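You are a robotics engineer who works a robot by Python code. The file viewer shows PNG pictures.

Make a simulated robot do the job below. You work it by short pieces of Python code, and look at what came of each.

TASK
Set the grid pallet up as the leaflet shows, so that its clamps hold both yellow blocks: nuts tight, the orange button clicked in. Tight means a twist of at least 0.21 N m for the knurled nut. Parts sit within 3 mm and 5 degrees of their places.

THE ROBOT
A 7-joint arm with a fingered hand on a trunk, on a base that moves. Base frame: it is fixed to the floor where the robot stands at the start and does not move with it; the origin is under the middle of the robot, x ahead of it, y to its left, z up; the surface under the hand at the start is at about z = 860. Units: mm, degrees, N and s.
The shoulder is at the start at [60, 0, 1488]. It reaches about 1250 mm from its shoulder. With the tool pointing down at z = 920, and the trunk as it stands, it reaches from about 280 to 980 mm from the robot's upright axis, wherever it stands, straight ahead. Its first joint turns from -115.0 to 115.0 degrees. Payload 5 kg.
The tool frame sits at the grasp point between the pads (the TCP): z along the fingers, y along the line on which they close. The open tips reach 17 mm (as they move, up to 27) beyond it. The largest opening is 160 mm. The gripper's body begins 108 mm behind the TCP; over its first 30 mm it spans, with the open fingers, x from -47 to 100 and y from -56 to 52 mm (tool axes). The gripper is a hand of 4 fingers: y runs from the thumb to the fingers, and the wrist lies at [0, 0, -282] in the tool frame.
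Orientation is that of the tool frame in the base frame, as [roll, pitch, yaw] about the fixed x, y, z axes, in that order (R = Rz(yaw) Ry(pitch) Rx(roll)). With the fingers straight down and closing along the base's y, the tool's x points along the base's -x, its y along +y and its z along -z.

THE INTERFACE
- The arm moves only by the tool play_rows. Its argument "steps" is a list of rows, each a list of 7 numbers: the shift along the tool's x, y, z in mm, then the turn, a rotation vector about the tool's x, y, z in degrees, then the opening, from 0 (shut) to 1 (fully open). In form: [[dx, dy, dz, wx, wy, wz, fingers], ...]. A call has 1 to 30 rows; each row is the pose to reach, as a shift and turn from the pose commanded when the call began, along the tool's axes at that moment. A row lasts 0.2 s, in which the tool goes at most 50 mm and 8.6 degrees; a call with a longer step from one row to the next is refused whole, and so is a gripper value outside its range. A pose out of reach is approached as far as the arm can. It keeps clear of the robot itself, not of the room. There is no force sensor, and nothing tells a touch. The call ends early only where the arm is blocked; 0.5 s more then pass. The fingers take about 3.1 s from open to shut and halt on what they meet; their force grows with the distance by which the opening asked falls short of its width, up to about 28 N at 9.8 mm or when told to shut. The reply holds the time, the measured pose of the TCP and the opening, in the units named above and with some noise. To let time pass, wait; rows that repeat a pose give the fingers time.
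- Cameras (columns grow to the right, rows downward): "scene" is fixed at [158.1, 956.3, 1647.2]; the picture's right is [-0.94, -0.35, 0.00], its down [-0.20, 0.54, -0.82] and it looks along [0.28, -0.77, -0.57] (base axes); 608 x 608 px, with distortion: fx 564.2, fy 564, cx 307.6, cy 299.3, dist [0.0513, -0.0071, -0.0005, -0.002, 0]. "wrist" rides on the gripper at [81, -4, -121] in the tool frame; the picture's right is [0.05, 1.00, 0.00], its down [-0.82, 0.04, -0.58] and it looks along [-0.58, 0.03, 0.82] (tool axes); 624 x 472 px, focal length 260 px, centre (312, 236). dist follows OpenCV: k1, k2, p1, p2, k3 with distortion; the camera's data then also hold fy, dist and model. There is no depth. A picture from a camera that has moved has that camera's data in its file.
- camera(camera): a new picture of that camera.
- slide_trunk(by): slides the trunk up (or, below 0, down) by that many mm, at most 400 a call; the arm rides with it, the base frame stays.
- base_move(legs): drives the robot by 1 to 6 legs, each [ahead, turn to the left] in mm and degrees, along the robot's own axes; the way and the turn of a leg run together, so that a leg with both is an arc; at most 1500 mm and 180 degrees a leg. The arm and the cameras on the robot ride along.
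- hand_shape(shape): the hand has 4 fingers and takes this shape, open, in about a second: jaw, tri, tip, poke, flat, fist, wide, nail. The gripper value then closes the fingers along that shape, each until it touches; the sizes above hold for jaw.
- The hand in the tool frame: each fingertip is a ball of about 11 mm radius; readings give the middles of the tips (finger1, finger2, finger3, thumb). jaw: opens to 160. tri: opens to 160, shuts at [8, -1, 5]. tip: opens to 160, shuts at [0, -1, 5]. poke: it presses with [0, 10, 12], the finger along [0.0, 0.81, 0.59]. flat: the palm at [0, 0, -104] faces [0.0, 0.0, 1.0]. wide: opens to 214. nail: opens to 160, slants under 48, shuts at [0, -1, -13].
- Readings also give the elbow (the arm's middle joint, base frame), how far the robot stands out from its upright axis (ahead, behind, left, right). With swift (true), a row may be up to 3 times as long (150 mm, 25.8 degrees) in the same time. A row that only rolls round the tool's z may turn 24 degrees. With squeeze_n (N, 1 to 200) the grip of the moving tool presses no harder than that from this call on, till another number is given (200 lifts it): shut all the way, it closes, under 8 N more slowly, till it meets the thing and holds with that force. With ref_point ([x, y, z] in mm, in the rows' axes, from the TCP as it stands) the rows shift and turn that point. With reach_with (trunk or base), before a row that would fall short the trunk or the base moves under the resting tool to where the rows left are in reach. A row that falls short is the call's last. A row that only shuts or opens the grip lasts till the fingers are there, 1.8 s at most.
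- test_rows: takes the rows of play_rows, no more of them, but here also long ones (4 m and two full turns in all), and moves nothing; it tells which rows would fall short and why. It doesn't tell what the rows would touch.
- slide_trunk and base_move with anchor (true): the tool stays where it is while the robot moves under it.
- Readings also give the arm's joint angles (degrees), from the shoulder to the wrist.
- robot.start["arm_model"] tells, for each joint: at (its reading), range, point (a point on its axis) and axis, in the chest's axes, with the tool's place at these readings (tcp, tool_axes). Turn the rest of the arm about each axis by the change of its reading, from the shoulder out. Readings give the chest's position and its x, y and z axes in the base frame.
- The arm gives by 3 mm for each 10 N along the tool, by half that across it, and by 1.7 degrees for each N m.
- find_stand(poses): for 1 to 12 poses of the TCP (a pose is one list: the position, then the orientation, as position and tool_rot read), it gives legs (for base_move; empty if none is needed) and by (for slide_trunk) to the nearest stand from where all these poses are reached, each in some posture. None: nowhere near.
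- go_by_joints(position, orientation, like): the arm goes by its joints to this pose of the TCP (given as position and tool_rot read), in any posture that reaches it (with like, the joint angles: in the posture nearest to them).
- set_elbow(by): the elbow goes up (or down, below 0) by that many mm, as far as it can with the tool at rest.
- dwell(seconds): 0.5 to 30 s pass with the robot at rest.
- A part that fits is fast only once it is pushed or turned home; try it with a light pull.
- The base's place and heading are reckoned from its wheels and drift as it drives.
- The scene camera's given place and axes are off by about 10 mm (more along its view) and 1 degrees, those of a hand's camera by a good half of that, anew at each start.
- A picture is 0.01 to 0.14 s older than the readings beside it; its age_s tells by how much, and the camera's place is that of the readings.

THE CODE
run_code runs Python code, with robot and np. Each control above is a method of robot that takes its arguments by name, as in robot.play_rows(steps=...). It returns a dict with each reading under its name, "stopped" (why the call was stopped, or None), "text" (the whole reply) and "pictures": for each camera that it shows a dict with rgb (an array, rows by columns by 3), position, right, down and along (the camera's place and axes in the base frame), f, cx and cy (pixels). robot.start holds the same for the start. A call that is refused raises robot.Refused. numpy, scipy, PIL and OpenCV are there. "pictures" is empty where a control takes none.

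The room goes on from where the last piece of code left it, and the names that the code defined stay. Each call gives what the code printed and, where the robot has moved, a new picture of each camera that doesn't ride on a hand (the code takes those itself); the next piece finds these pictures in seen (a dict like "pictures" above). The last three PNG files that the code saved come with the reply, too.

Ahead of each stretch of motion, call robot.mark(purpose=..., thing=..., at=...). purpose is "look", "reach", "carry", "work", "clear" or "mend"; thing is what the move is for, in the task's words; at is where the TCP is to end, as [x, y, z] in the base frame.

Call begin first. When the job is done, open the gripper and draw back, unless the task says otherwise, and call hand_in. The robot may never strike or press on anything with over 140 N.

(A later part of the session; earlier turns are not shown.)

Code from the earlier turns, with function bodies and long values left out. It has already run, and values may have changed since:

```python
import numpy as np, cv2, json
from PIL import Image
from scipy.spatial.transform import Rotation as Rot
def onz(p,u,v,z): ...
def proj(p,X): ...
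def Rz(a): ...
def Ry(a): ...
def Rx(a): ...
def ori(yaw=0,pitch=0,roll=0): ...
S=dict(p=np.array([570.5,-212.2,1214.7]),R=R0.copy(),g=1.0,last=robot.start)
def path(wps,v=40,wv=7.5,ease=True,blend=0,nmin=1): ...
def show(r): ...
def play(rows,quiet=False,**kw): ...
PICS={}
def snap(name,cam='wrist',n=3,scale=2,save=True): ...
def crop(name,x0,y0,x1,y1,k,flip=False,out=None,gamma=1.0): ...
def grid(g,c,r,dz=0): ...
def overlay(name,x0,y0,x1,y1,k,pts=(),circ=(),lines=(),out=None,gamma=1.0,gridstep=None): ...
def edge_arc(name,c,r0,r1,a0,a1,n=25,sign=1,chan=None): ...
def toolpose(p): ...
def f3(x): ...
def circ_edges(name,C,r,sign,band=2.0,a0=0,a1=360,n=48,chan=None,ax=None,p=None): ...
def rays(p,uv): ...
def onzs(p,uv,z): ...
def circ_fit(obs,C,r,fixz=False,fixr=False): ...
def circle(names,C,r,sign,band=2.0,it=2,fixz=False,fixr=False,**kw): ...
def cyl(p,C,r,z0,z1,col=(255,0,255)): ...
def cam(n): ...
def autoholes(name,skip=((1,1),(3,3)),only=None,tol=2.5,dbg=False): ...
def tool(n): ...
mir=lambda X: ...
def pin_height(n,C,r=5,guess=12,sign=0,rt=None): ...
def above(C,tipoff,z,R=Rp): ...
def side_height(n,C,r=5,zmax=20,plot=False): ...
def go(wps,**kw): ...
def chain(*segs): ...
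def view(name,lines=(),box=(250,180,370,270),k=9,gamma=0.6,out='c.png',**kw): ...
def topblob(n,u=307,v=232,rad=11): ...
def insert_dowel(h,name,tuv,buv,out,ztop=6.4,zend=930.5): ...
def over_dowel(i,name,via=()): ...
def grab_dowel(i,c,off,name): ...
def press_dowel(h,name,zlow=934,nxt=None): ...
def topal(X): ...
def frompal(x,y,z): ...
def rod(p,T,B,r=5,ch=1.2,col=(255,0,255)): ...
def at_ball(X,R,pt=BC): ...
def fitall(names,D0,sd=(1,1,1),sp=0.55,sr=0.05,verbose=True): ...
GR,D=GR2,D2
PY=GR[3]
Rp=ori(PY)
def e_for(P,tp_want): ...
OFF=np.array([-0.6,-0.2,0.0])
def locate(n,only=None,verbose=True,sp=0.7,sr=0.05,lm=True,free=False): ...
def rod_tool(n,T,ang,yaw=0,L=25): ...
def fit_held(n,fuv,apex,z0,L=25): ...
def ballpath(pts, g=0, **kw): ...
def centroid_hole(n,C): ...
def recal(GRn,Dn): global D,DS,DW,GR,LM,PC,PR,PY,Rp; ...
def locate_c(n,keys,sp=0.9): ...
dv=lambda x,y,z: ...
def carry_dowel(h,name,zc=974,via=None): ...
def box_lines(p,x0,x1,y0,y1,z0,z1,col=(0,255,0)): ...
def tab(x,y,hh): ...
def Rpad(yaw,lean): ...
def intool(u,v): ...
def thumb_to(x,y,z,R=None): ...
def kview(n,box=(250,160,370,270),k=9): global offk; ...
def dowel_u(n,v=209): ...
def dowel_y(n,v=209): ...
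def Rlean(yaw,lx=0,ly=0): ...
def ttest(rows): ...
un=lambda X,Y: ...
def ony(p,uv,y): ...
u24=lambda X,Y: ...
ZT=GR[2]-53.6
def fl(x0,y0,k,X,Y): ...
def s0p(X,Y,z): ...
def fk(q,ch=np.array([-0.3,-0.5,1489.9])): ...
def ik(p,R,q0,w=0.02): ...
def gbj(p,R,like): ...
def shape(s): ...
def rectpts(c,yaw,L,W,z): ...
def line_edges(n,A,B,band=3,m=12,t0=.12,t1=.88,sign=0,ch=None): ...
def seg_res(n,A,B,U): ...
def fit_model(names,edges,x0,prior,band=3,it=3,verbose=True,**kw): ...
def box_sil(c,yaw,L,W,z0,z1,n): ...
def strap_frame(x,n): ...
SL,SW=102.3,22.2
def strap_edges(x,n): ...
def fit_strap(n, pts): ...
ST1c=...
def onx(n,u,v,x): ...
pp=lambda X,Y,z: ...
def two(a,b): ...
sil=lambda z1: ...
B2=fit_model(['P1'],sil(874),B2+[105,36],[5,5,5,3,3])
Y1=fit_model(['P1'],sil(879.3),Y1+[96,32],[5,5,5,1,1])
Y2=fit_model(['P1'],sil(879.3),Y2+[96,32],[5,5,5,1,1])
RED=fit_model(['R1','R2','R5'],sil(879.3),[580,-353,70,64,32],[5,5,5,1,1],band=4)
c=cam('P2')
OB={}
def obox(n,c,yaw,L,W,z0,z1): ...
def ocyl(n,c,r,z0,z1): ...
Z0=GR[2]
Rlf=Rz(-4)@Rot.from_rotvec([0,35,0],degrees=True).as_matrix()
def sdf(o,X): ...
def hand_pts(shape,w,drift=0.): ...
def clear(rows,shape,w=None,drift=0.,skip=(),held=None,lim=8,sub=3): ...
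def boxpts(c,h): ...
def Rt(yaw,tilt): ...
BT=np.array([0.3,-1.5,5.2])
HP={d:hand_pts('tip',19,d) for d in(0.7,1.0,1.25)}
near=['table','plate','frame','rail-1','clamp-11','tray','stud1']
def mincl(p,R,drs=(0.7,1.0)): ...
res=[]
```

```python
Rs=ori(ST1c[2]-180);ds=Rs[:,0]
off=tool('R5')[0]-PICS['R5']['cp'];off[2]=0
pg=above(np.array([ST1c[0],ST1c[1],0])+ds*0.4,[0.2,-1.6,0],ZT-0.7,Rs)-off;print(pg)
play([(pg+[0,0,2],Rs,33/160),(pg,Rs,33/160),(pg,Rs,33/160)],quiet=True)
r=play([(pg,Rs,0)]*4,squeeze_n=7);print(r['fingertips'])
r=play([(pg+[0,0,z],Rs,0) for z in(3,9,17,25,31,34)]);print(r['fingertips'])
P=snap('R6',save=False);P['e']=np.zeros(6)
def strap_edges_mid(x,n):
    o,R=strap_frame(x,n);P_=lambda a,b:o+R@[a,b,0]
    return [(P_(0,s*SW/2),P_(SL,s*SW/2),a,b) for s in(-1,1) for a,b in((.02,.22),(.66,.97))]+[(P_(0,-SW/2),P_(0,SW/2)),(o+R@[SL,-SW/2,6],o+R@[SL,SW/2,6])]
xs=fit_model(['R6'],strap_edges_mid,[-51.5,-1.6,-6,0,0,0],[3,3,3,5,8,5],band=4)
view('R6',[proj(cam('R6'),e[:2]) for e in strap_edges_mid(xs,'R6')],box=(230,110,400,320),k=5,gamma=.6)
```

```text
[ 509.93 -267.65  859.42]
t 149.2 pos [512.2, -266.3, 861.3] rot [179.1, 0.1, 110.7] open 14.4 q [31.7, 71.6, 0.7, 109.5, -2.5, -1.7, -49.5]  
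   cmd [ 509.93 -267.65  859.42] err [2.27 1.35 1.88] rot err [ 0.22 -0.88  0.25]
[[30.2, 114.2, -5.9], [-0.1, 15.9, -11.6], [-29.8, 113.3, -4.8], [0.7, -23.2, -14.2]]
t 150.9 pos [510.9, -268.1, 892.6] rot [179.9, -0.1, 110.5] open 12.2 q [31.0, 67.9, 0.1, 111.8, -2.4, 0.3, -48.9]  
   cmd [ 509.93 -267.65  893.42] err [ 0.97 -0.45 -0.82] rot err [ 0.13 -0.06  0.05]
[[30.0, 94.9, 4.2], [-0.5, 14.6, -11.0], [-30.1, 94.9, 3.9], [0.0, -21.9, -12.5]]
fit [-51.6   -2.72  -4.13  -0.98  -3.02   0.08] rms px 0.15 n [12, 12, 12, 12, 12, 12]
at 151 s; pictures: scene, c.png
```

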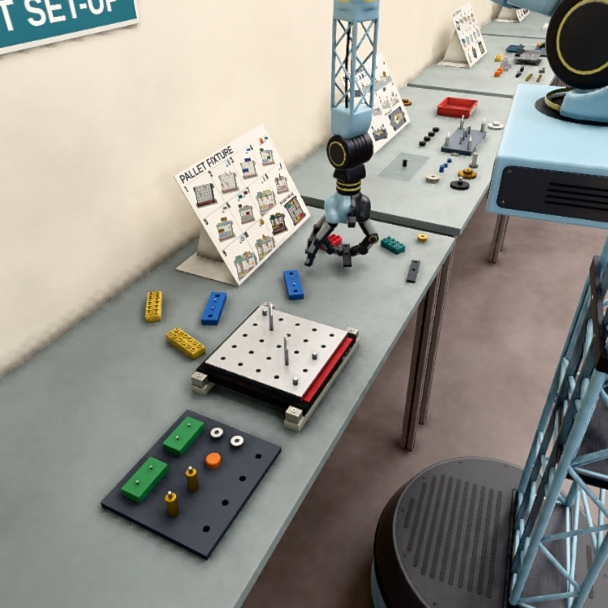

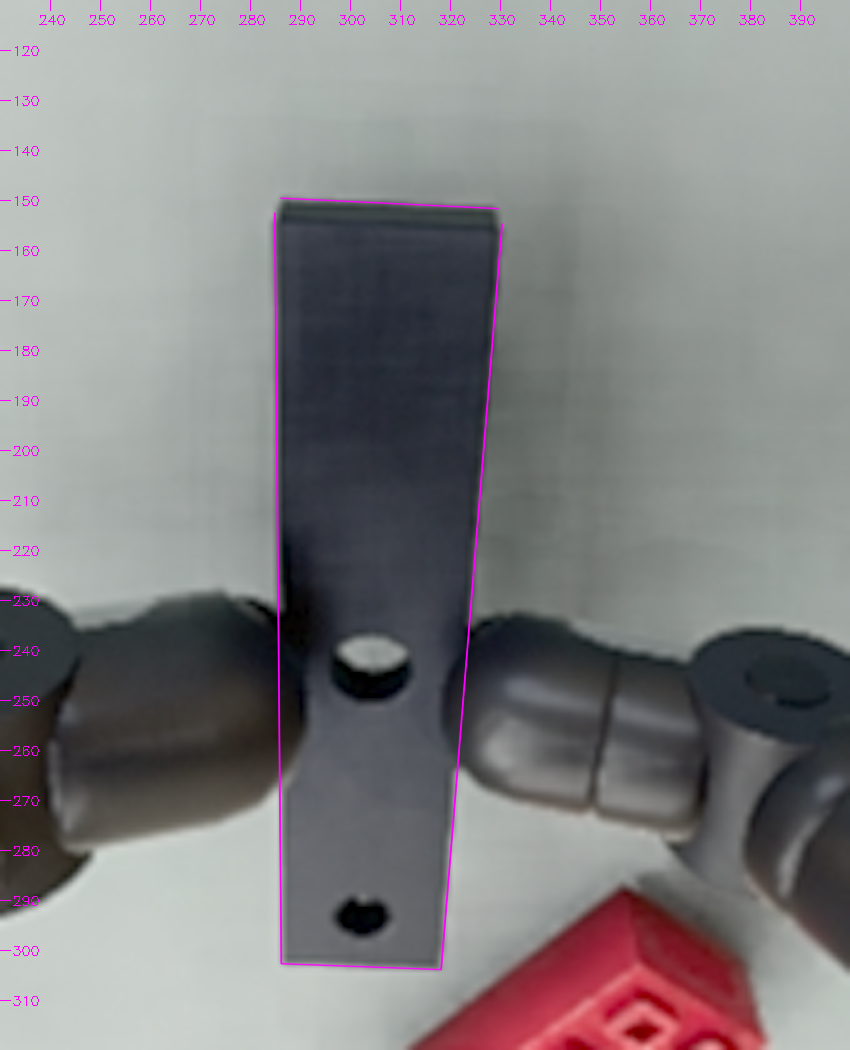

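```python
S['last']=robot.dwell(seconds=1.0);print(S['last']['fingertips'],S['last']['opening'])
P=snap('R7',save=False);P['e']=np.zeros(6)
xs2=fit_model(['R7'],strap_edges_mid,xs,[3,3,3,5,8,5],band=3)
for x in(xs,xs2): print('centre top',x[:3]+Rot.from_rotvec(x[3:],degrees=True).apply([51.5,0,0]))
crop('R7',250,215,370,285,14,gamma=.4,out='c.png')
```

```text
[[30.0, 94.9, 4.2], [-0.5, 14.6, -11.0], [-30.1, 94.9, 3.9], [0.0, -21.9, -12.5]] 12.2
fit [-51.57  -2.72  -4.16  -1.    -2.95   0.07] rms px 0.15 n [12, 12, 12, 12, 12, 12]
centre top [-0.17 -2.63 -1.42]
centre top [-0.14 -2.63 -1.5 ]
at 152 s; pictures: scene, c.png
```

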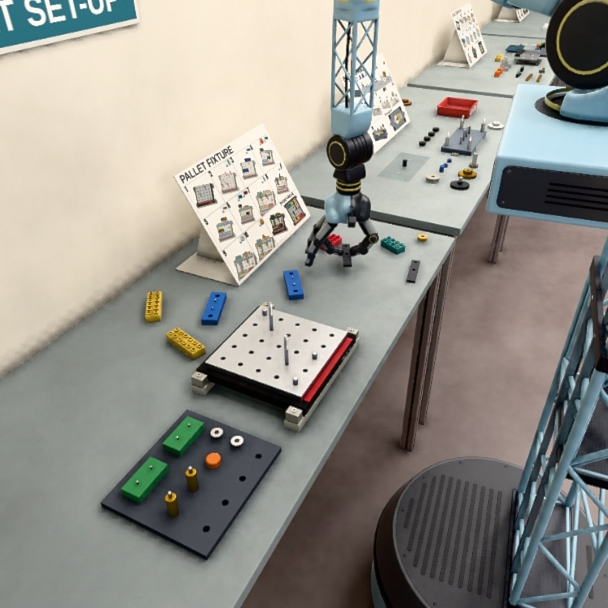

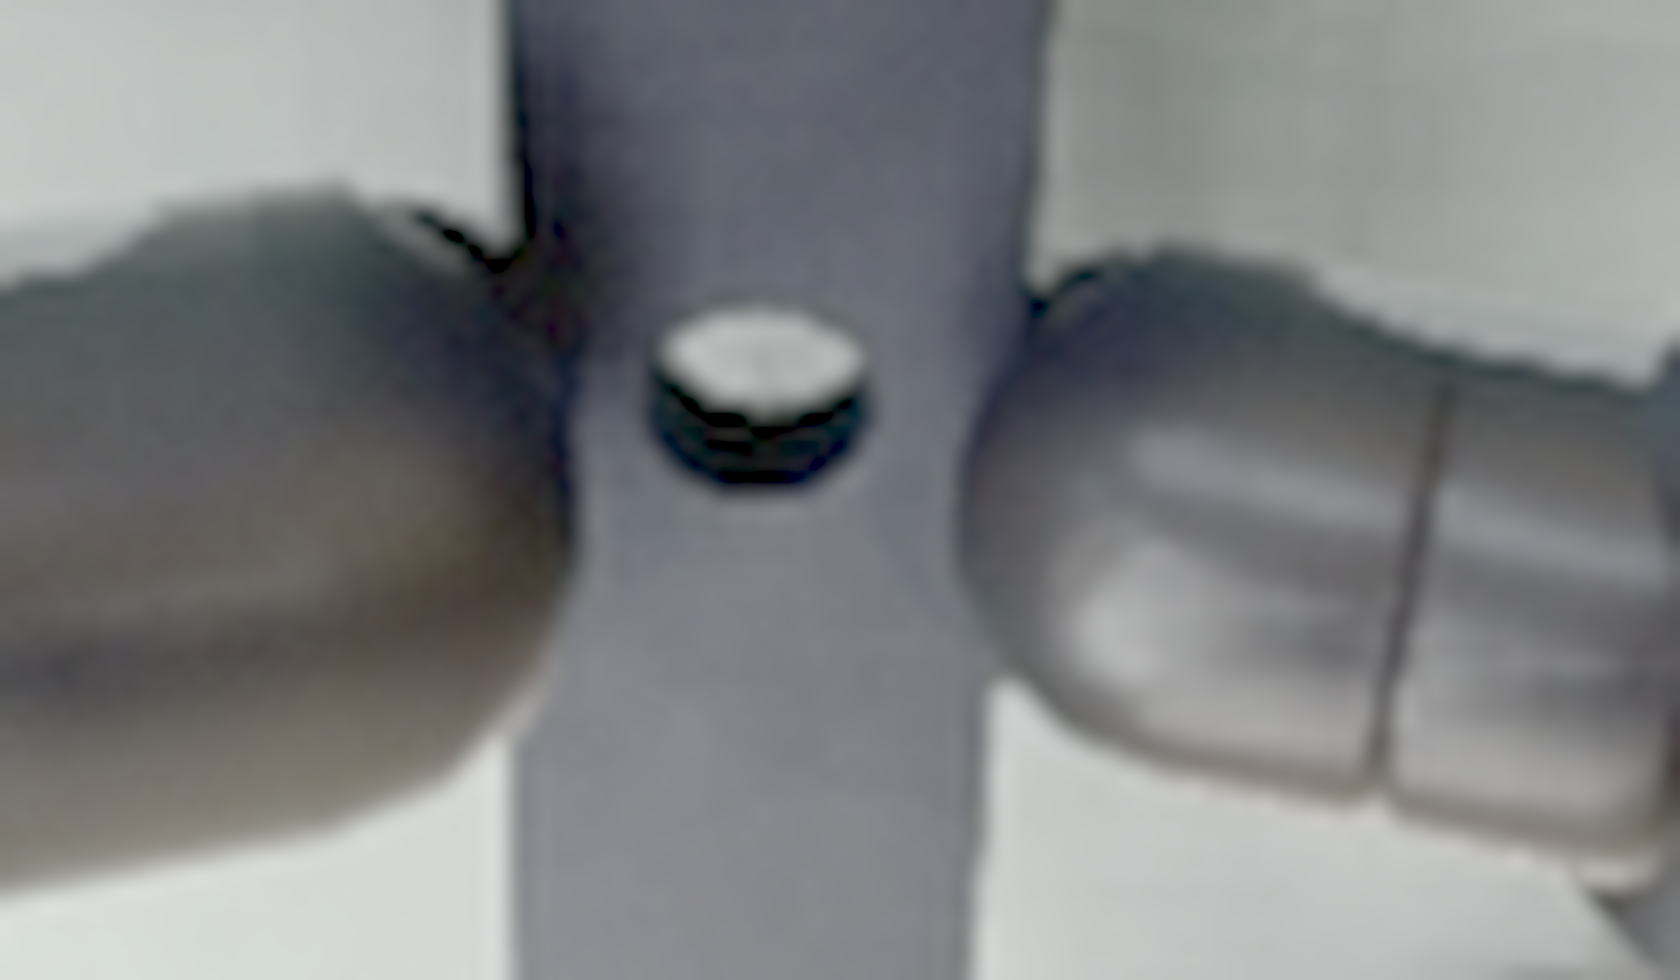

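```python
Rq=ori(PY+90)
cs=xs2[:3]+Rot.from_rotvec(xs2[3:],degrees=True).apply([51.5,0,0])
tgt=above(frompal(-10,76,0),[cs[0],cs[1],0],Z0+26,Rq)-OFF
held=boxpts([0,-2.6,1.5],[51.5,11,6])
p0=S['p'];Rm_=lambda t:ori(ST1c[2]-180+t*(PY+90-(ST1c[2]-180)))
rows=path([(np.array([508,-150,950.]),Rm_(.25),0),(np.array([512,-10,1006.]),Rm_(.55),0),(np.array([516,150,1006.]),Rm_(.9),0),(np.array([tgt[0],tgt[1],1000.]),Rq,0),(tgt,Rq,0)],v=26,wv=8,blend=1.2)
print(len(rows),ttest(rows));clear(rows,'nail',w=13,drift=1.1,held=held,lim=15)
```

```text
25 every row is in reach
clear: plate-f10 10.9@24, plate-f30 10.9@24
at 152 s; pictures: scene
```

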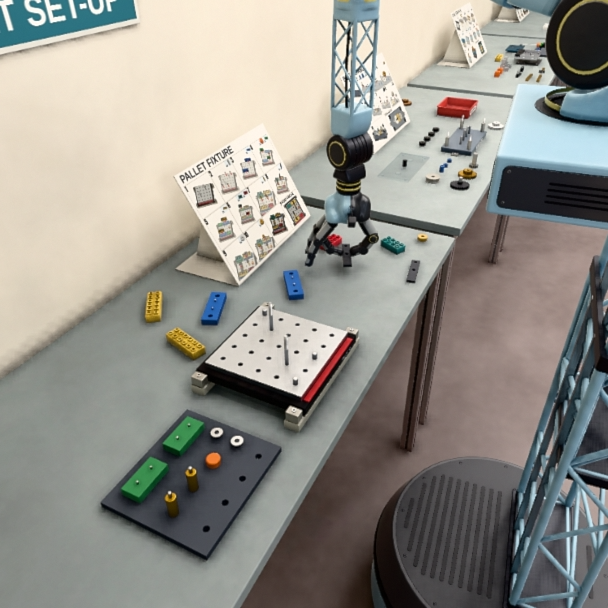

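```python
robot.mark(purpose='mend',thing='black strap (to fish the dowel out)',at=list(map(float,frompal(-10,76,4))))
r=play(rows);print(r['fingertips'])
P=snap('R8');locate('R8')
xs3=fit_model(['R8'],strap_edges_mid,xs2,[3,3,3,5,8,5],band=3)
o,R=strap_frame(xs3,'R8');print('tail',topal(o),'nose',topal(o+R@[SL,0,0]),xs3[:3]+Rot.from_rotvec(xs3[3:],degrees=True).apply([51.5,0,0]))
```

```text
t 157.4 pos [515.8, 232.9, 940.4] rot [-179.9, 0.3, -96.4] open 12.1 q [-26.4, 62.4, 0.6, 117.0, -50.6, 0.4, -96.3]  
   cmd [514.32 232.43 939.72] err [1.48 0.47 0.68] rot err [ 0.29 -0.13 -0.11]
[[30.0, 94.9, 4.2], [-0.5, 14.6, -11.0], [-30.1, 94.9, 3.9], [0.0, -21.9, -12.5]]
R8 holes 9 ['w0', 'w1'] tool [515.28 232.97 939.09] off [ 0.95  0.54 -0.63] rot off [ 0.37 -0.19 -0.16]
fit [-51.93  -2.73  -3.89  -0.48  -3.57   0.06] rms px 0.37 n [12, 12, 12, 12, 10, 12]
tail [ -8.3  128.65  29.62] nose [-8.7  26.6  22.56] [-0.53 -2.67 -0.68]
at 157 s; pictures: scene, R8.png
```

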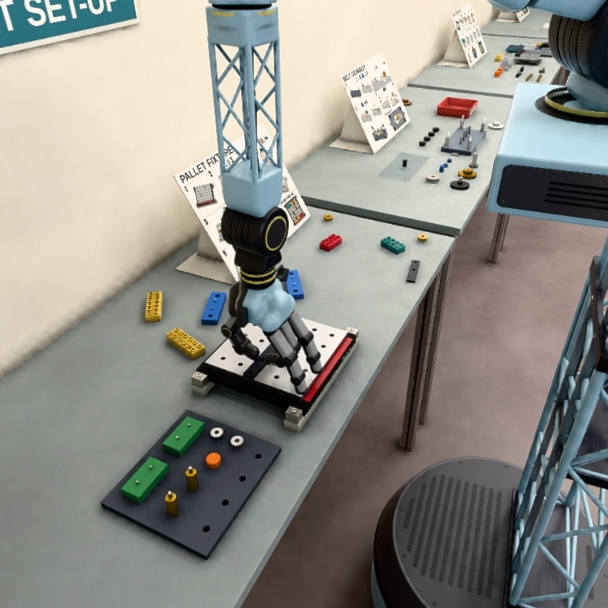

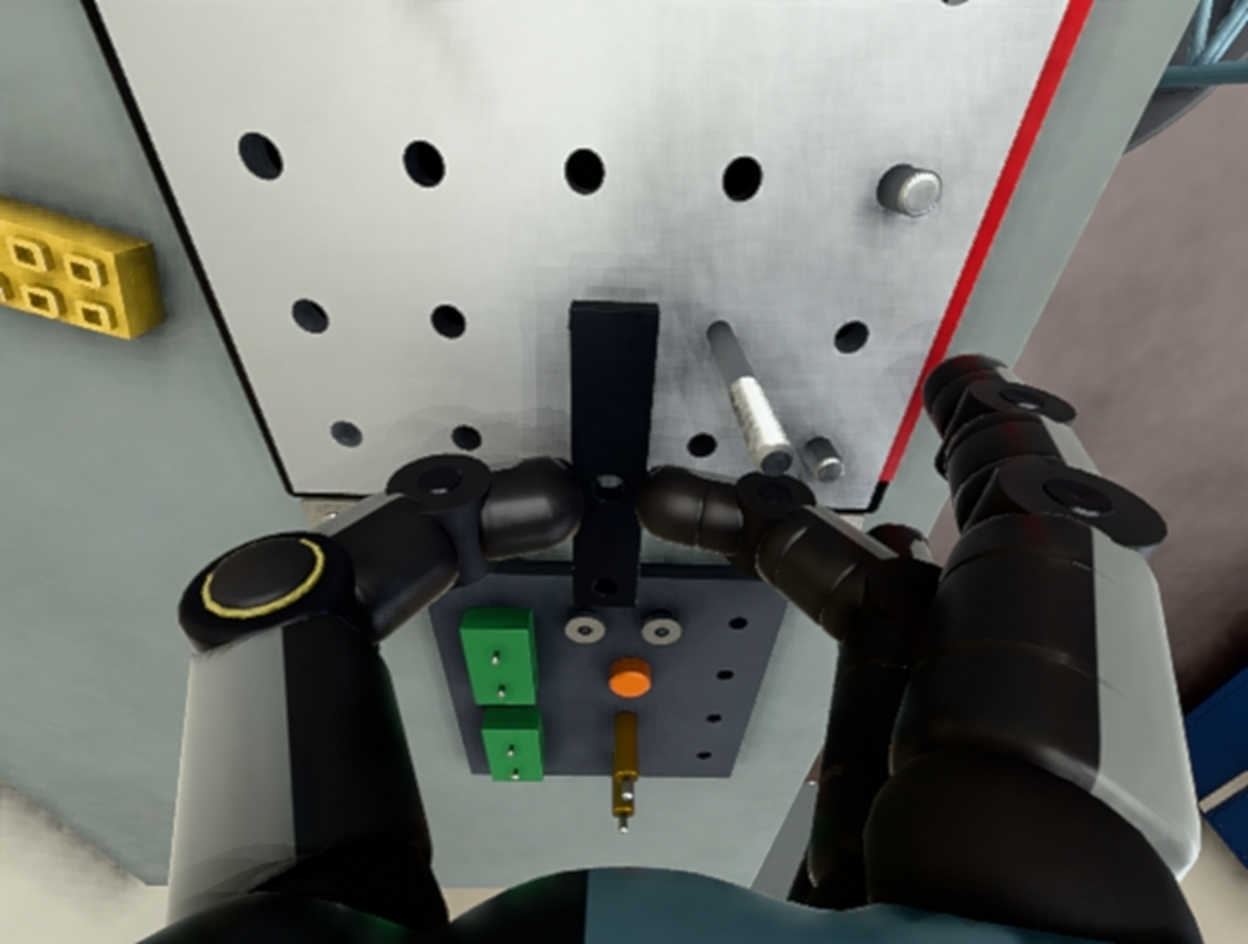

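```python
pd=S['p']+dv(-3.5,0.5,0);pd[2]=Z0+4.0
rows=path([(pd+[0,0,8],Rq,0),(pd,Rq,0),(pd,Rq,0)],v=7,ease=False)
r=play(rows);print(r['fingertips'])
r=play([(pd,Rq,34/160)]*2);print(r['fingertips'])
Rg=Rt(90,12)
pu=at_ball(frompal(-12,121,40),Rg,BT)-OFF
rows=path([(pd+[0,0,16],Rq,34/160),(pu,Rg,34/160)],v=20,blend=.6);clear(rows,'nail',lim=4);clear([(pu,Rg,1)],'tip')
play(rows);shape('tip')
P=snap('R9');locate('R9');c=cam('R9')
silp=lambda z0,z1:(lambda x,n:box_sil(x[:2],x[2],x[3],x[4],z0,z1,n))
c0=frompal(-12,78,0);STp=fit_model(['R9'],silp(Z0,Z0+6),[c0[0],c0[1],PY-90,102.3,22.2],[5,5,5,1,1],band=4);print(topal([STp[0],STp[1],Z0]),STp[2]-PY)
```

```text
t 158.5 pos [510.5, 233.1, 918.1] rot [179.9, 0.0, -96.6] open 12.1 q [-28.2, 64.9, -0.9, 115.8, -50.1, -1.0, -95.6]  
   cmd [510.9  233.31 917.72] err [-0.4  -0.21  0.38] rot err [ 0.01  0.1  -0.31]
[[29.0, 98.5, 3.4], [-0.5, 14.6, -11.0], [-30.4, 97.5, 2.8], [0.0, -21.9, -12.5]]
t 160.3 pos [511.4, 233.3, 918.6] rot [-179.7, -0.1, -96.4] open 32.5 q [-28.9, 65.1, -1.6, 115.8, -49.9, -1.6, -95.5]  
   cmd [510.9  233.31 917.72] err [ 0.5  -0.01  0.88] rot err [-0.13 -0.29 -0.11]
[[29.9, 125.5, -14.7], [0.9, 26.2, -11.1], [-30.0, 124.3, -14.4], [0.4, -30.4, -14.7]]
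clear: all >4
clear: all >8
t 161.8 pos [519.5, 279.1, 958.1] rot [179.7, -12.0, -96.2] open 32.9 q [-29.9, 62.4, 7.0, 109.0, -43.5, 22.5, -97.9]  
   cmd [518.56 278.77 958.74] err [ 0.94  0.33 -0.64] rot err [0.03 0.29 0.03]
None [[29.5, 124.0, -13.9], [-0.3, 89.8, 7.1], [-29.7, 123.7, -13.9], [0.2, -87.8, 6.2]]
R9 holes 6 ['w0', 'w1'] tool [518.28 279.45 958.05] off [-0.28  0.69 -0.7 ] rot off [0.1  0.14 0.02]
fit [513.41 232.45 -96.49 102.39  21.74] rms px 0.16 n [12, 12, 12, 12]
[-12.97  76.03   0.  ] -90.191328530564
at 163 s; pictures: scene, R9.png
```

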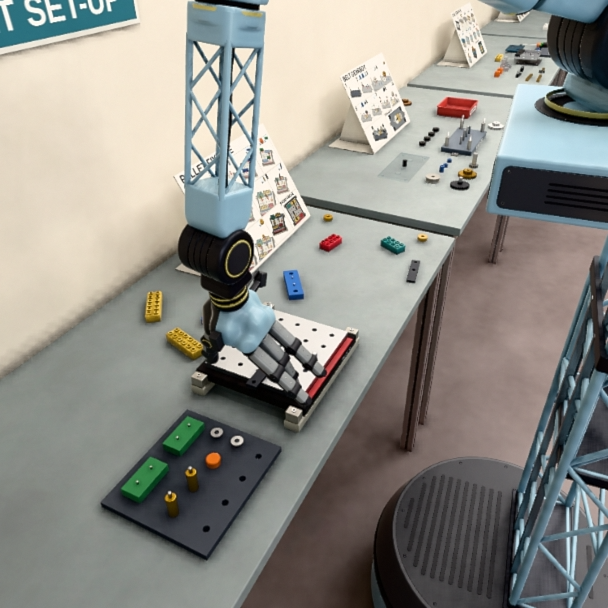

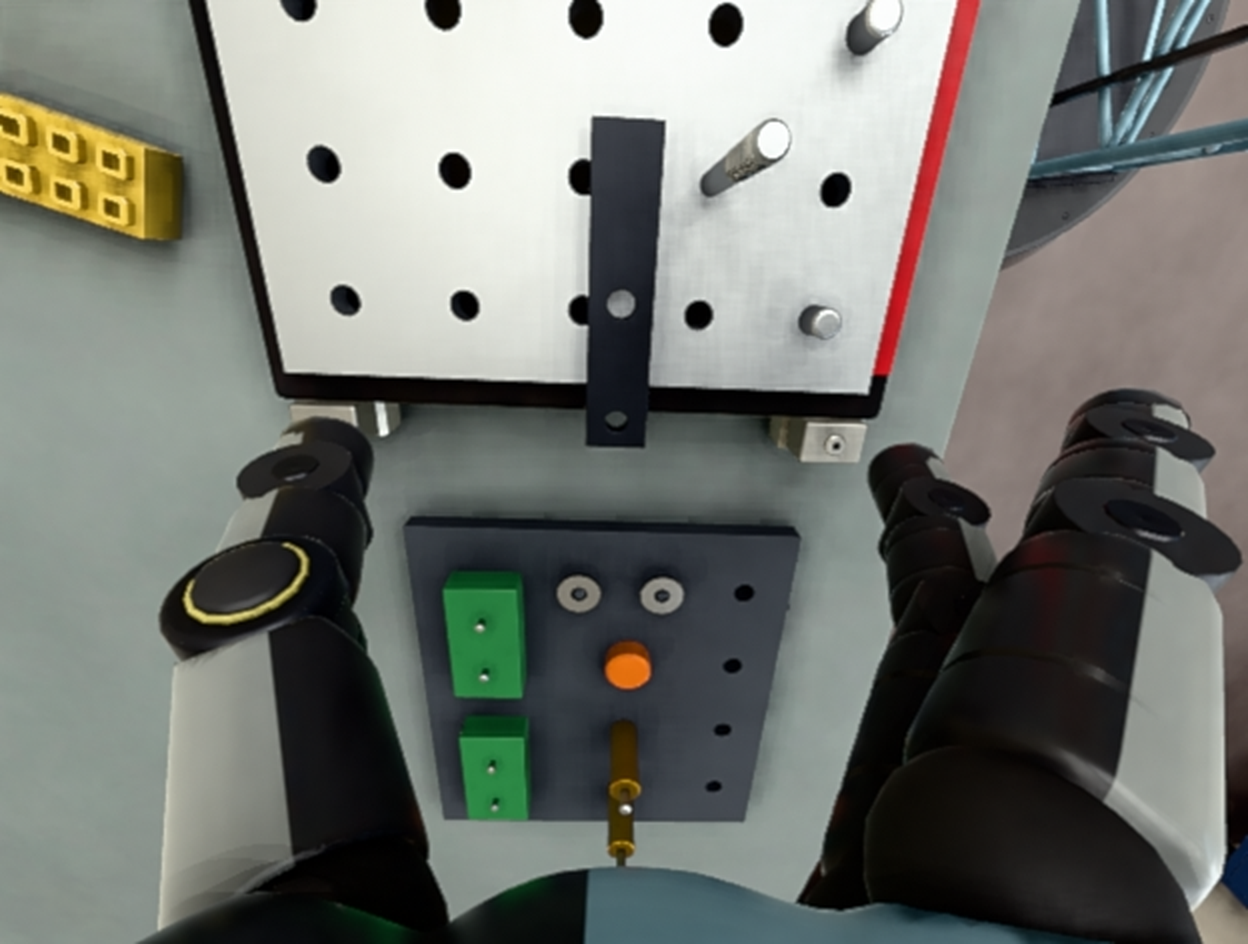

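```python
Rg=Rt(90,12)@Rx(-2)
off=np.array([-0.3,0.6,-0.5])
pgs=at_ball(frompal(-13,119,3.1),Rg,[0.3,-1.5,5.0])-off
rows=[(S['p']+(pgs+[0,0,6]-S['p'])*t,Rg,34/160) for t in np.linspace(0,1,12)[1:]**1.5]
r=play(rows);print(r['fingertips'])
r=play([(pgs+[0,0,2],Rg,34/160),(pgs,Rg,34/160),(pgs,Rg,34/160)]);print(r['fingertips'])
P=snap('R10',save=False);o=locate('R10');tp,tR=tool('R10')
tips=np.array(r['fingertips']);print([topal(tp+tR@t) for t in tips[[1,3]]])
view('R10',[],box=(230,60,400,300),k=5,gamma=.6)
```

```text
t 165.4 pos [518.0, 275.0, 928.7] rot [178.2, -12.2, -96.4] open 39.3 q [-28.5, 66.0, 7.7, 106.4, -43.3, 22.8, -98.9]  
   cmd [517.22 276.04 928.19] err [ 0.78 -1.04  0.51] rot err [-0.22 -0.17 -0.06]
[[29.8, 123.3, -13.2], [-0.3, 24.2, 4.0], [-30.4, 123.2, -13.3], [0.5, -35.7, 3.9]]
t 166.2 pos [517.4, 274.6, 922.0] rot [178.2, -12.2, -96.4] open 34.8 q [-28.8, 66.7, 7.5, 106.1, -43.5, 22.4, -98.6]  
   cmd [517.22 276.04 922.19] err [ 0.18 -1.44 -0.19] rot err [-0.22 -0.17 -0.06]
[[30.5, 124.1, -14.7], [0.9, 28.2, 6.0], [-30.4, 123.7, -15.3], [0.3, -29.6, 4.2]]
R10 holes 6 ['w0', 'w1'] tool [516.95 275.62 921.72] off [-0.27 -0.41 -0.48] rot off [-0.27 -0.27 -0.07]
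[array([-42.55, 117.43,   3.15]), array([ 15.28, 117.9 ,   3.11])]
at 166 s; pictures: scene, c.png
```

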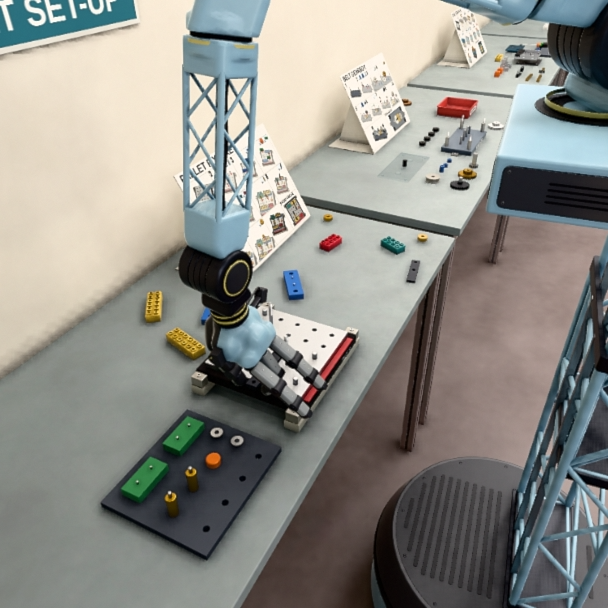

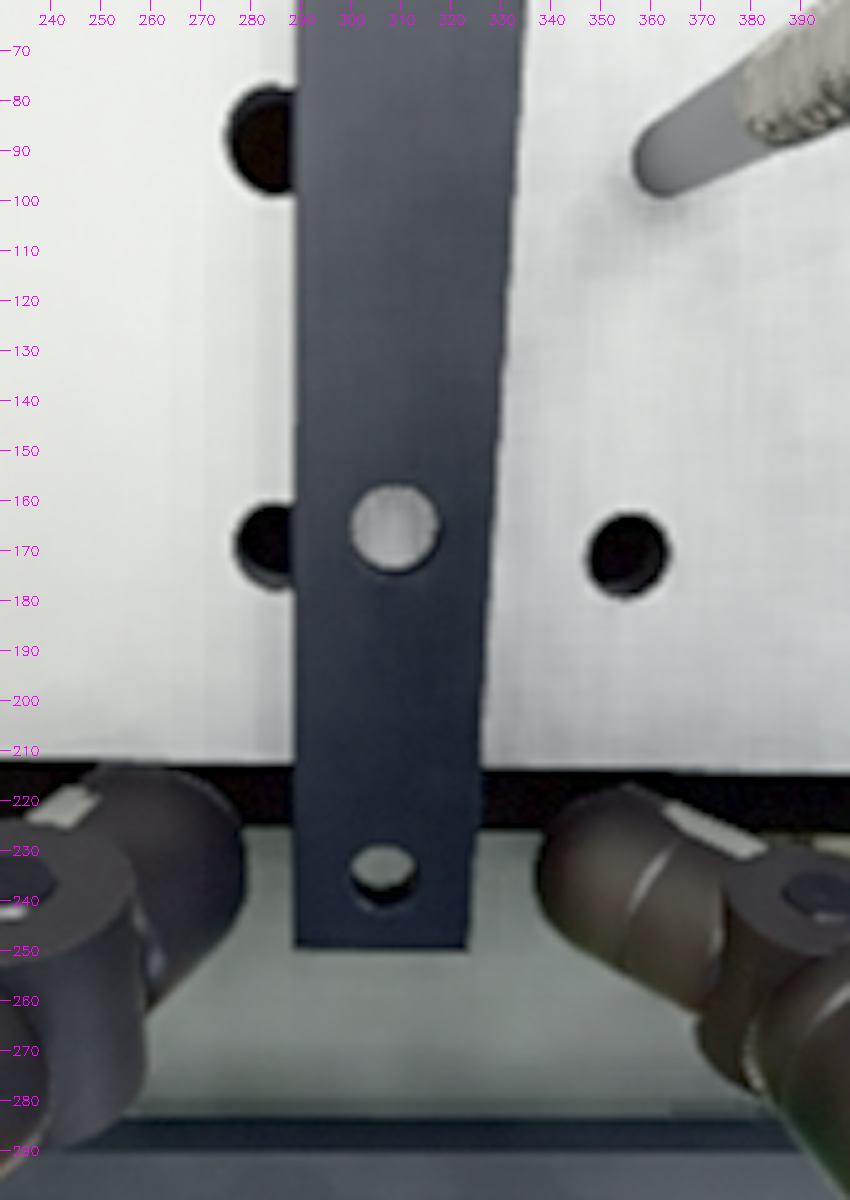

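```python
pgs=pgs+dv(0.3,1.4,0);gs=9/160
r=play([(pgs,Rg,gs)]*5,squeeze_n=40);print(r['fingertips'])
snap('R11',save=False);locate('R11')
r=play([(pgs+[0,0,z],Rg,gs) for z in(2,6,11,14,14)]);print(r['fingertips'])
snap('R12',save=False);locate('R12')
def strap_edges_end(x,n):
    o,R=strap_frame(x,n);P_=lambda a,b:o+R@[a,b,0]
    return [(P_(0,-SW/2),P_(SL,-SW/2),.25,.97),(P_(0,SW/2),P_(SL,SW/2),.25,.97),(P_(SL,-SW/2),P_(SL,SW/2)),(P_(0,-SW/2),P_(0,SW/2),.3,.7)]
SL,SW=102.3,21.9
xe=np.array([-8,-1.5,0,2,-12,0])
for n in('R11','R12'):
    xe=fit_model([n],strap_edges_end,xe,[3,3,3,5,8,5],band=5);o,R=strap_frame(xe,n);print('tail',topal(o),'nose',topal(o+R@[SL,0,0]))
a=np.hstack([overlay(n,230,0,400,300,4,gamma=.6,out='t.png') for n in('R11','R12')]);Image.fromarray(a).save('t.png')
```

```text
t 167.7 pos [518.0, 278.1, 921.6] rot [178.2, -12.2, -96.4] open 20.3 q [-28.8, 66.8, 7.6, 105.8, -43.4, 22.6, -98.7]  
   cmd [517.67 277.4  922.19] err [ 0.33  0.7  -0.59] rot err [-0.22 -0.17 -0.06]
[[30.0, 107.5, -1.9], [0.2, 17.7, 5.7], [-30.2, 107.3, -1.7], [0.4, -20.8, 3.5]]
R11 holes 6 ['w0', 'w1'] tool [517.72 277.08 921.3 ] off [ 0.05 -0.32 -0.89] rot off [-0.18 -0.26 -0.06]
t 168.8 pos [518.1, 276.7, 935.2] rot [178.2, -12.1, -96.4] open 20.3 q [-28.4, 65.3, 8.1, 106.8, -43.3, 23.1, -98.9]  
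   cmd [517.67 277.4  936.19] err [ 0.43 -0.7  -0.99] rot err [-0.12 -0.18 -0.06]
[[29.7, 98.2, 3.6], [0.2, 17.7, 5.7], [-30.3, 98.1, 4.3], [0.4, -20.8, 3.5]]
R12 holes 6 ['w0', 'w1'] tool [517.62 277.98 934.73] off [-0.05  0.58 -1.46] rot off [-0.06 -0.29 -0.05]
fit [ -5.85  -0.22  -2.17   3.56 -13.78  -0.12] rms px 0.15 n [12, 12, 12, 12]
tail [-13.28 127.04   8.47] nose [-13.24  24.78   5.57]
fit [ -5.21  -0.2   -2.78   2.63 -19.15  -0.45] rms px 0.15 n [12, 12, 12, 12]
tail [-13.48 127.43  22.64] nose [-13.12  25.92   9.95]
at 169 s; pictures: scene, t.png
```

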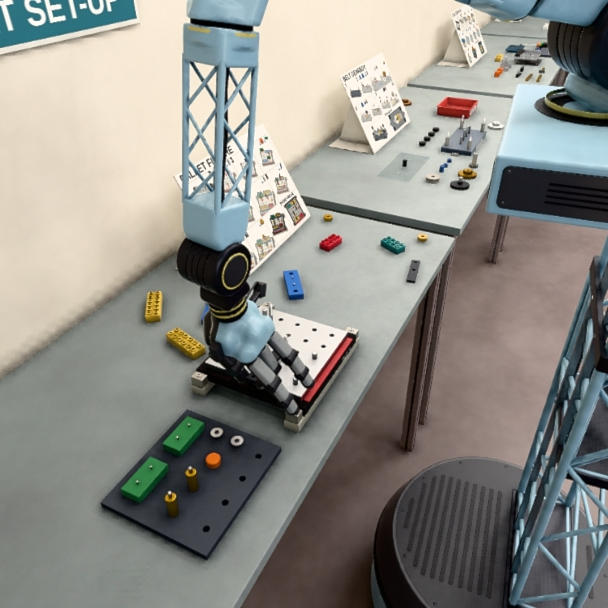

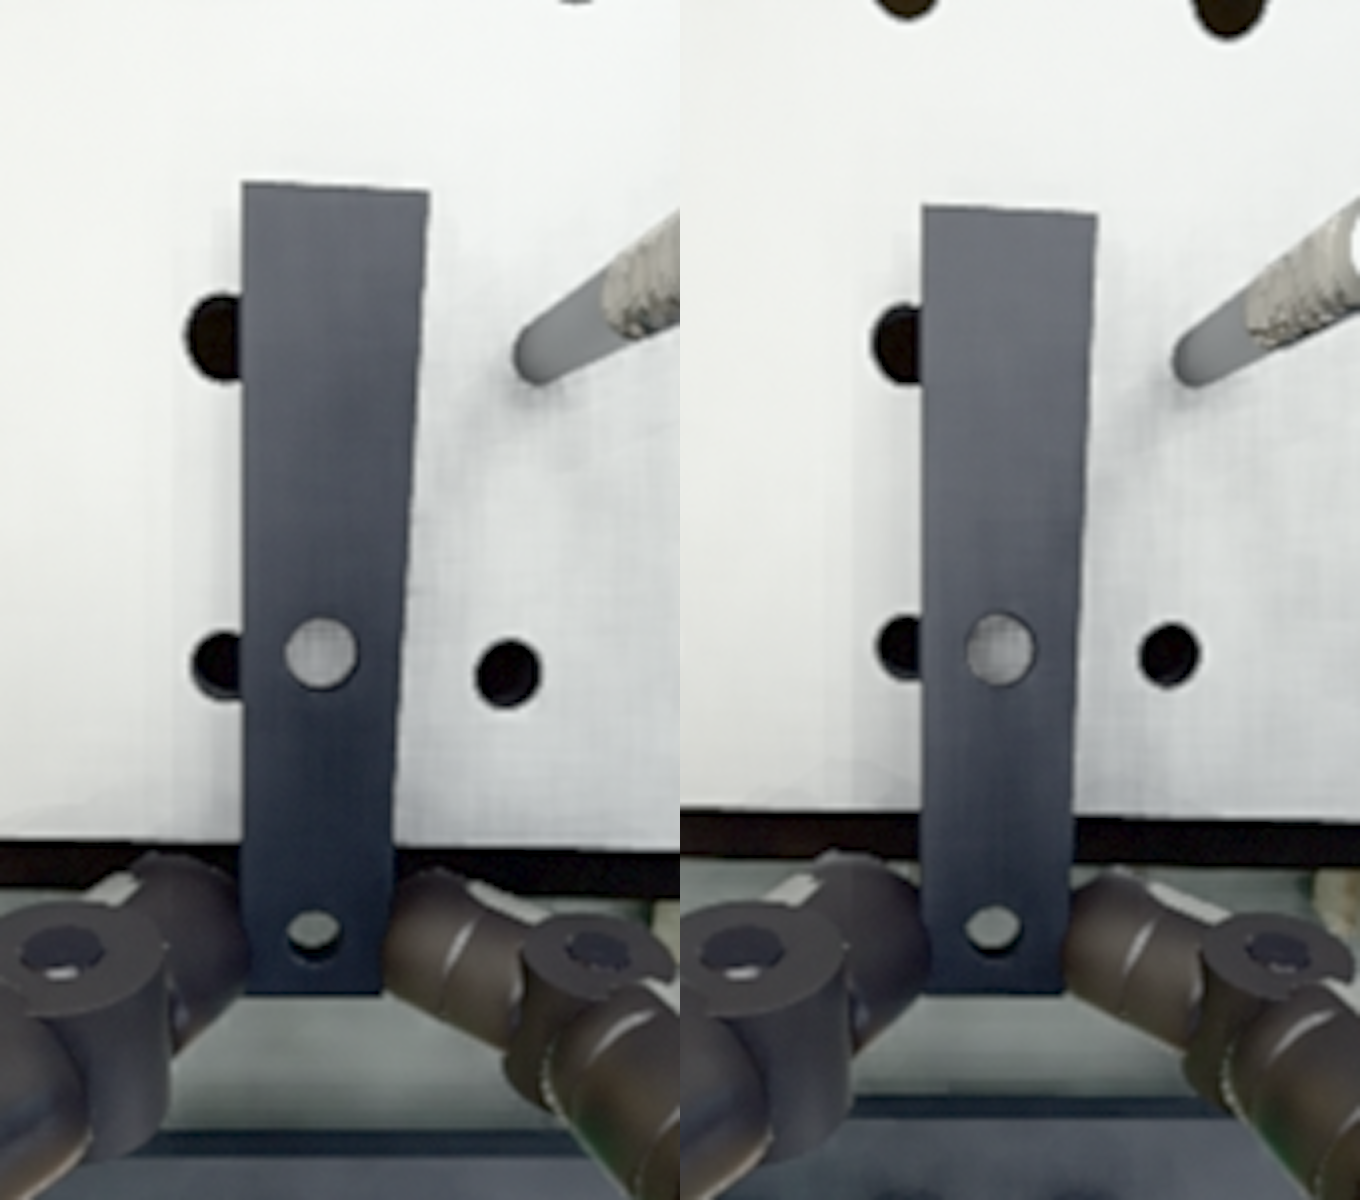

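```python
def strap_now(n,x0,loc=True):
    snap(n,save=False)
    if loc: locate(n,verbose=False)
    else: PICS[n]['e']=e_for(PICS[n],(toolpose(PICS[n])[0]+PICS[n]['cp']+OFF)/2)
    x=fit_model([n],strap_edges_end,x0,[3,3,3,5,8,5],band=4);o,R=strap_frame(x,n);print('tail',topal(o),'nose',topal(o+R@[SL,0,0]));return x
xe=strap_now('R13',xe)
S['last']=robot.dwell(seconds=1.0);print(S['last']['fingertips'],S['last']['opening'])
xe=strap_now('R14',xe)
```

```text
fit [ -5.12  -0.21  -2.92   2.54 -19.31  -0.45] rms px 0.15 n [12, 12, 12, 12]
tail [-13.47 127.36  22.78] nose [-13.13  25.89   9.82]
[[29.7, 98.2, 3.6], [0.2, 17.7, 5.7], [-30.3, 98.1, 4.3], [0.4, -20.8, 3.5]] 20.3
fit [ -5.18  -0.17  -2.81   3.33 -19.44  -0.34] rms px 0.15 n [12, 12, 12, 12]
tail [-13.56 127.21  22.45] nose [-13.2   25.76   9.33]
at 170 s; pictures: scene
```

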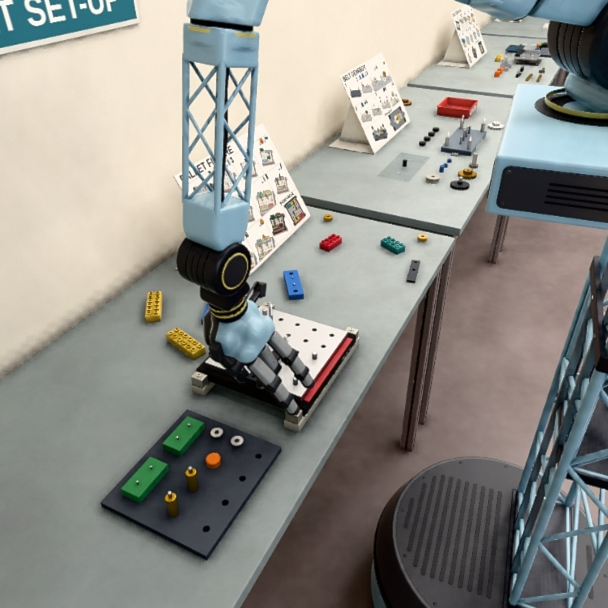

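```python
x10=fit_model(['R10'],strap_edges_end,[-6,0,0,2,-12,0],[3,3,3,5,8,5],band=4);o,R=strap_frame(x10,'R10');print('flat: tail',topal(o),'nose',topal(o+R@[SL,0,0]))
PB=np.array([0.3,-0.3,4.6]);ALPHA=18.5;ROLL=-2.5
def held_strap(al):
    Rr=Rx(-ROLL)@Ry(-al);return PB+boxpts([43,0,0],[51.2,11,3])@Rr.T
def paddle(x,y,h,sl,th=10,al=None,off=np.zeros(3)):
    al=ALPHA if al is None else al
    R=Rt(90-th,al-sl)@Rx(ROLL);return (tab(x,y,h)-R@PB-OFF-off,R,gs)
p,R,_=paddle(-42,139,16,0);X=np.array([topal(a) for a in p+OFF+held_strap(ALPHA)@R.T]);print(X[[0,1,4,5,-6,-5,-2,-1]]+[0,0,53.6])
for y,h,sl in[(215,75,20),(206,50,27),(195,40,21),(185,31,14),(174,19,7),(174,16,0),(139,16,0),(139,16,3)]:
    print((y,h,sl),end=' ');clear([paddle(-42,y,h,sl)],'tip',w=18,drift=1,held=held_strap(ALPHA),lim=5)
```

```text
fit [ -7.45  -1.45  -1.13   2.48 -13.56   0.1 ] rms px 0.11 n [12, 12, 12, 12]
flat: tail [-12.68 126.84   7.49] nose [-13.3   24.57   5.14]
[[-29.74 145.17  19.  ]
 [-29.74 145.17  13.  ]
 [-51.41 148.99  19.  ]
 [-51.41 148.99  13.  ]
 [-47.52  44.32  19.  ]
 [-47.52  44.32  13.  ]
 [-69.19  48.14  19.  ]
 [-69.19  48.14  13.  ]]
(215, 75, 20) clear: all >5
(206, 50, 27) clear: table-held 4.6@0
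(195, 40, 21) clear: table-held 3.4@0
(185, 31, 14) clear: frame-held 2.7@0, tray-thnail 4.6@0
(174, 19, 7) clear: table-thnail 2.6@0, tray-f20 2.6@0, table-held 4.5@0, table-f2nail 4.6@0, frame-held 4.8@0
(174, 16, 0) clear: table-thnail -0.6@0, frame-held 1.0@0, table-f2nail 1.4@0, tray-f20 1.4@0, table-f30 1.5@0
(139, 16, 0) clear: table-thnail -0.6@0, frame-held 1.0@0, table-f2nail 1.4@0, table-f30 1.5@0, clamp-11-f11 1.9@0, frame-th0 3.5@0
(139, 16, 3) clear: table-thnail -0.6@0, table-f2nail 1.4@0, clamp-11-f11 1.4@0, frame-held 1.9@0, table-f30 3.1@0, frame-th0 3.5@0, clamp-11-f21 4.1@0, frame-f10 4.4@0
at 170 s; pictures: none, as the robot has not moved
```

```python
Rg2=Rt(90,9)@Rx(-2)
pa=at_ball(frompal(-13,119,2.6),Rg2,[0.3,-1.5,5.0])-np.array([-0.1,0.2,-0.6])
pb_=pa+[0,0,2.5]
clear([(pa,Rg2,gs)],'tip',w=19,drift=1,lim=4)
r=play([(pa+[0,0,7],Rt(90,11)@Rx(-2),gs),(pa+[0,0,2],Rg2,gs),(pa,Rg2,gs),(pa,Rg2,28/160),(pb_,Rg2,28/160),(pb_,Rg2,28/160)]);print(r['fingertips'])
P=snap('R15',save=False);locate('R15');tp,tR=tool('R15');tips=np.array(r['fingertips']);print([topal(tp+tR@t) for t in tips[[1,3]]])
x15=fit_model(['R15'],strap_edges_end,[-6,0,1,2,-10,0],[3,3,3,5,8,5],band=4);o,R=strap_frame(x15,'R15');print('flat: tail',topal(o),'nose',topal(o+R@[SL,0,0]))
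```

```text
clear: frame-thnail 0.6@0, plate-th0 1.8@0, frame-f2nail 1.9@0, plate-f20 3.6@0
t 172.1 pos [517.1, 276.6, 923.2] rot [178.1, -9.0, -96.4] open 26.0 q [-27.4, 65.9, 7.7, 107.7, -44.4, 18.8, -98.9]  
   cmd [516.99 276.18 924.36] err [ 0.11  0.42 -1.16] rot err [-0.01 -0.1  -0.09]
[[30.4, 100.5, 1.8], [0.1, 22.2, 6.0], [-30.2, 101.5, 2.7], [-0.4, -24.3, 2.4]]
R15 holes 5 ['w0', 'w1'] tool [517.17 276.   923.67] off [ 0.18 -0.18 -0.69] rot off [-0.01 -0.16 -0.09]
[array([-36.39, 118.86,   4.75]), array([ 10.2 , 119.59,   6.75])]
fit [-6.66 -0.26  1.9   3.2  -9.66  0.2 ] rms px 0.2 n [12, 12, 12, 12]
flat: tail [-13.8  126.01   7.03] nose [-14.42  23.72   5.84]
at 172 s; pictures: scene
```

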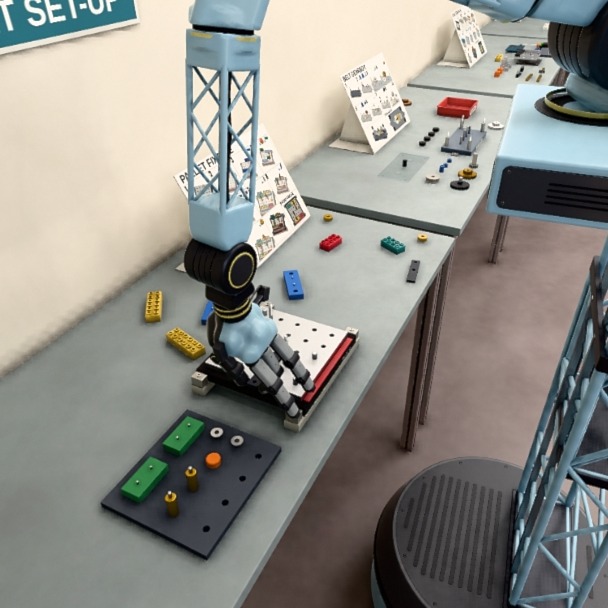

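```python
gs=6/160
r=play([(pb_,Rg2,gs)]*10,squeeze_n=40);print(r['fingertips'])
xe=strap_now('R16',x15)
r=play([(pb_+[0,0,z],Rg2,gs) for z in(1.5,4,8,13,17,19,20)]);print(r['fingertips'])
xe=strap_now('R17',xe)
```

```text
t 174.8 pos [517.0, 276.8, 922.8] rot [178.1, -9.0, -96.4] open 16.3 q [-27.4, 66.0, 7.7, 107.7, -44.4, 18.8, -98.9]  
   cmd [516.99 276.18 924.36] err [ 0.01  0.62 -1.56] rot err [-0.01 -0.1  -0.09]
[[30.7, 94.9, 4.6], [0.0, 17.7, 5.4], [-29.9, 94.3, 4.8], [0.1, -20.3, 3.3]]
fit [ -6.47  -0.12   0.65   3.63 -10.29   0.18] rms px 0.21 n [12, 12, 12, 12]
tail [-13.99 126.22   7.93] nose [-14.57  23.95   5.61]
t 176.5 pos [517.4, 275.7, 943.4] rot [178.1, -8.9, -96.4] open 16.3 q [-26.7, 63.8, 8.6, 109.1, -44.2, 19.7, -99.3]  
   cmd [516.99 276.18 944.36] err [ 0.41 -0.48 -0.96] rot err [ 0.09 -0.11 -0.09]
[[30.7, 94.9, 4.6], [0.0, 17.7, 5.4], [-29.9, 94.3, 4.8], [0.1, -20.3, 3.3]]
fit [ -5.87  -0.14  -0.11   2.85 -15.73  -0.22] rms px 0.15 n [12, 12, 12, 12]
tail [-14.13 125.97  28.46] nose [-14.15  24.37  16.49]
at 177 s; pictures: scene
```

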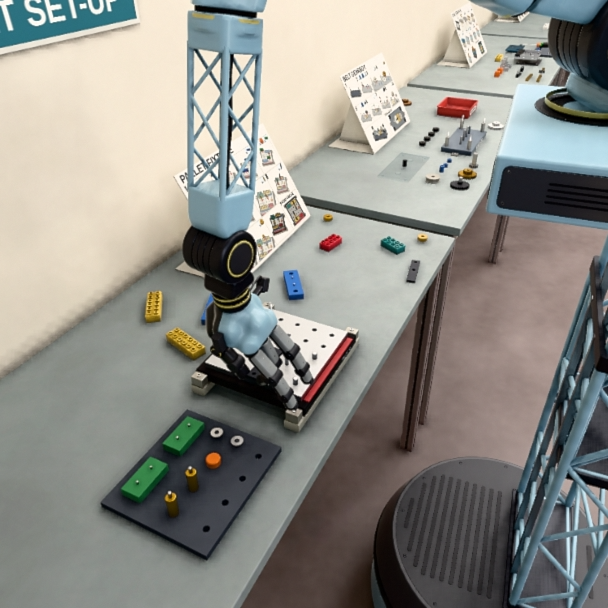

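```python
PB=np.array([0.3,-0.3,6.3]);ALPHA=14.6;ROLL=-2.5
def held_strap(al):
    Rr=Rx(-ROLL)@Ry(-al);return PB+np.array([[a,b,d] for a in np.linspace(-7,95.3,35) for b in(-11,0,11) for d in(-3,3)])@Rr.T
offz=np.array([0.5,0.3,-0.7])
W=[paddle(-20,170,79,7,3),paddle(-32,222,76,14,8),paddle(-38,216,57,24,10),paddle(-42,204,44,22,10),paddle(-42,194,36,16.5),paddle(-42,184,28,11.5),paddle(-42,175,20,5.5),paddle(-42,172,16.2,1.5)]
W=[(p-offz,R,g) for p,R,g in W]
rows=chain((W[:2],dict(v=22,wv=4,blend=.8)),(W[2:],dict(v=8,wv=3)))
print(len(rows),ttest(rows))
clear([(p+offz,R,g) for p,R,g in rows],'tip',w=17,drift=1.12,held=held_strap(ALPHA),lim=6)
p,R,g=paddle(-42,139,15.5,-0.3);clear([(p,R,g)],'tip',w=17,drift=1.12,held=held_strap(ALPHA),lim=6)
p,R,g=paddle(-42,139,15.5,4);clear([(p,R,g)],'tip',w=17,drift=1.12,held=held_strap(ALPHA),lim=6)
```

```text
21 every row is in reach
clear: tray-f2nail 1.0@17, table-thnail 1.4@20, frame-held 1.7@17, plate-held 3.3@4, table-f2nail 3.4@20, tray-thnail 3.9@16, table-f30 4.0@20, table-held 5.7@13
clear: clamp-11-f11 -1.1@0, table-thnail 0.6@0, frame-held 1.0@0, frame-f10 2.0@0, table-f30 2.3@0, table-f2nail 2.6@0, frame-th0 3.8@0, clamp-11-f21 4.5@0, tray-f30 5.7@0
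clear: clamp-11-f11 -2.0@0, frame-f10 -0.2@0, table-thnail 0.8@0, frame-held 2.7@0, table-f2nail 2.8@0, clamp-11-f21 3.0@0, frame-th0 3.5@0, table-f30 4.6@0, table-held 5.9@0
at 177 s; pictures: scene
```

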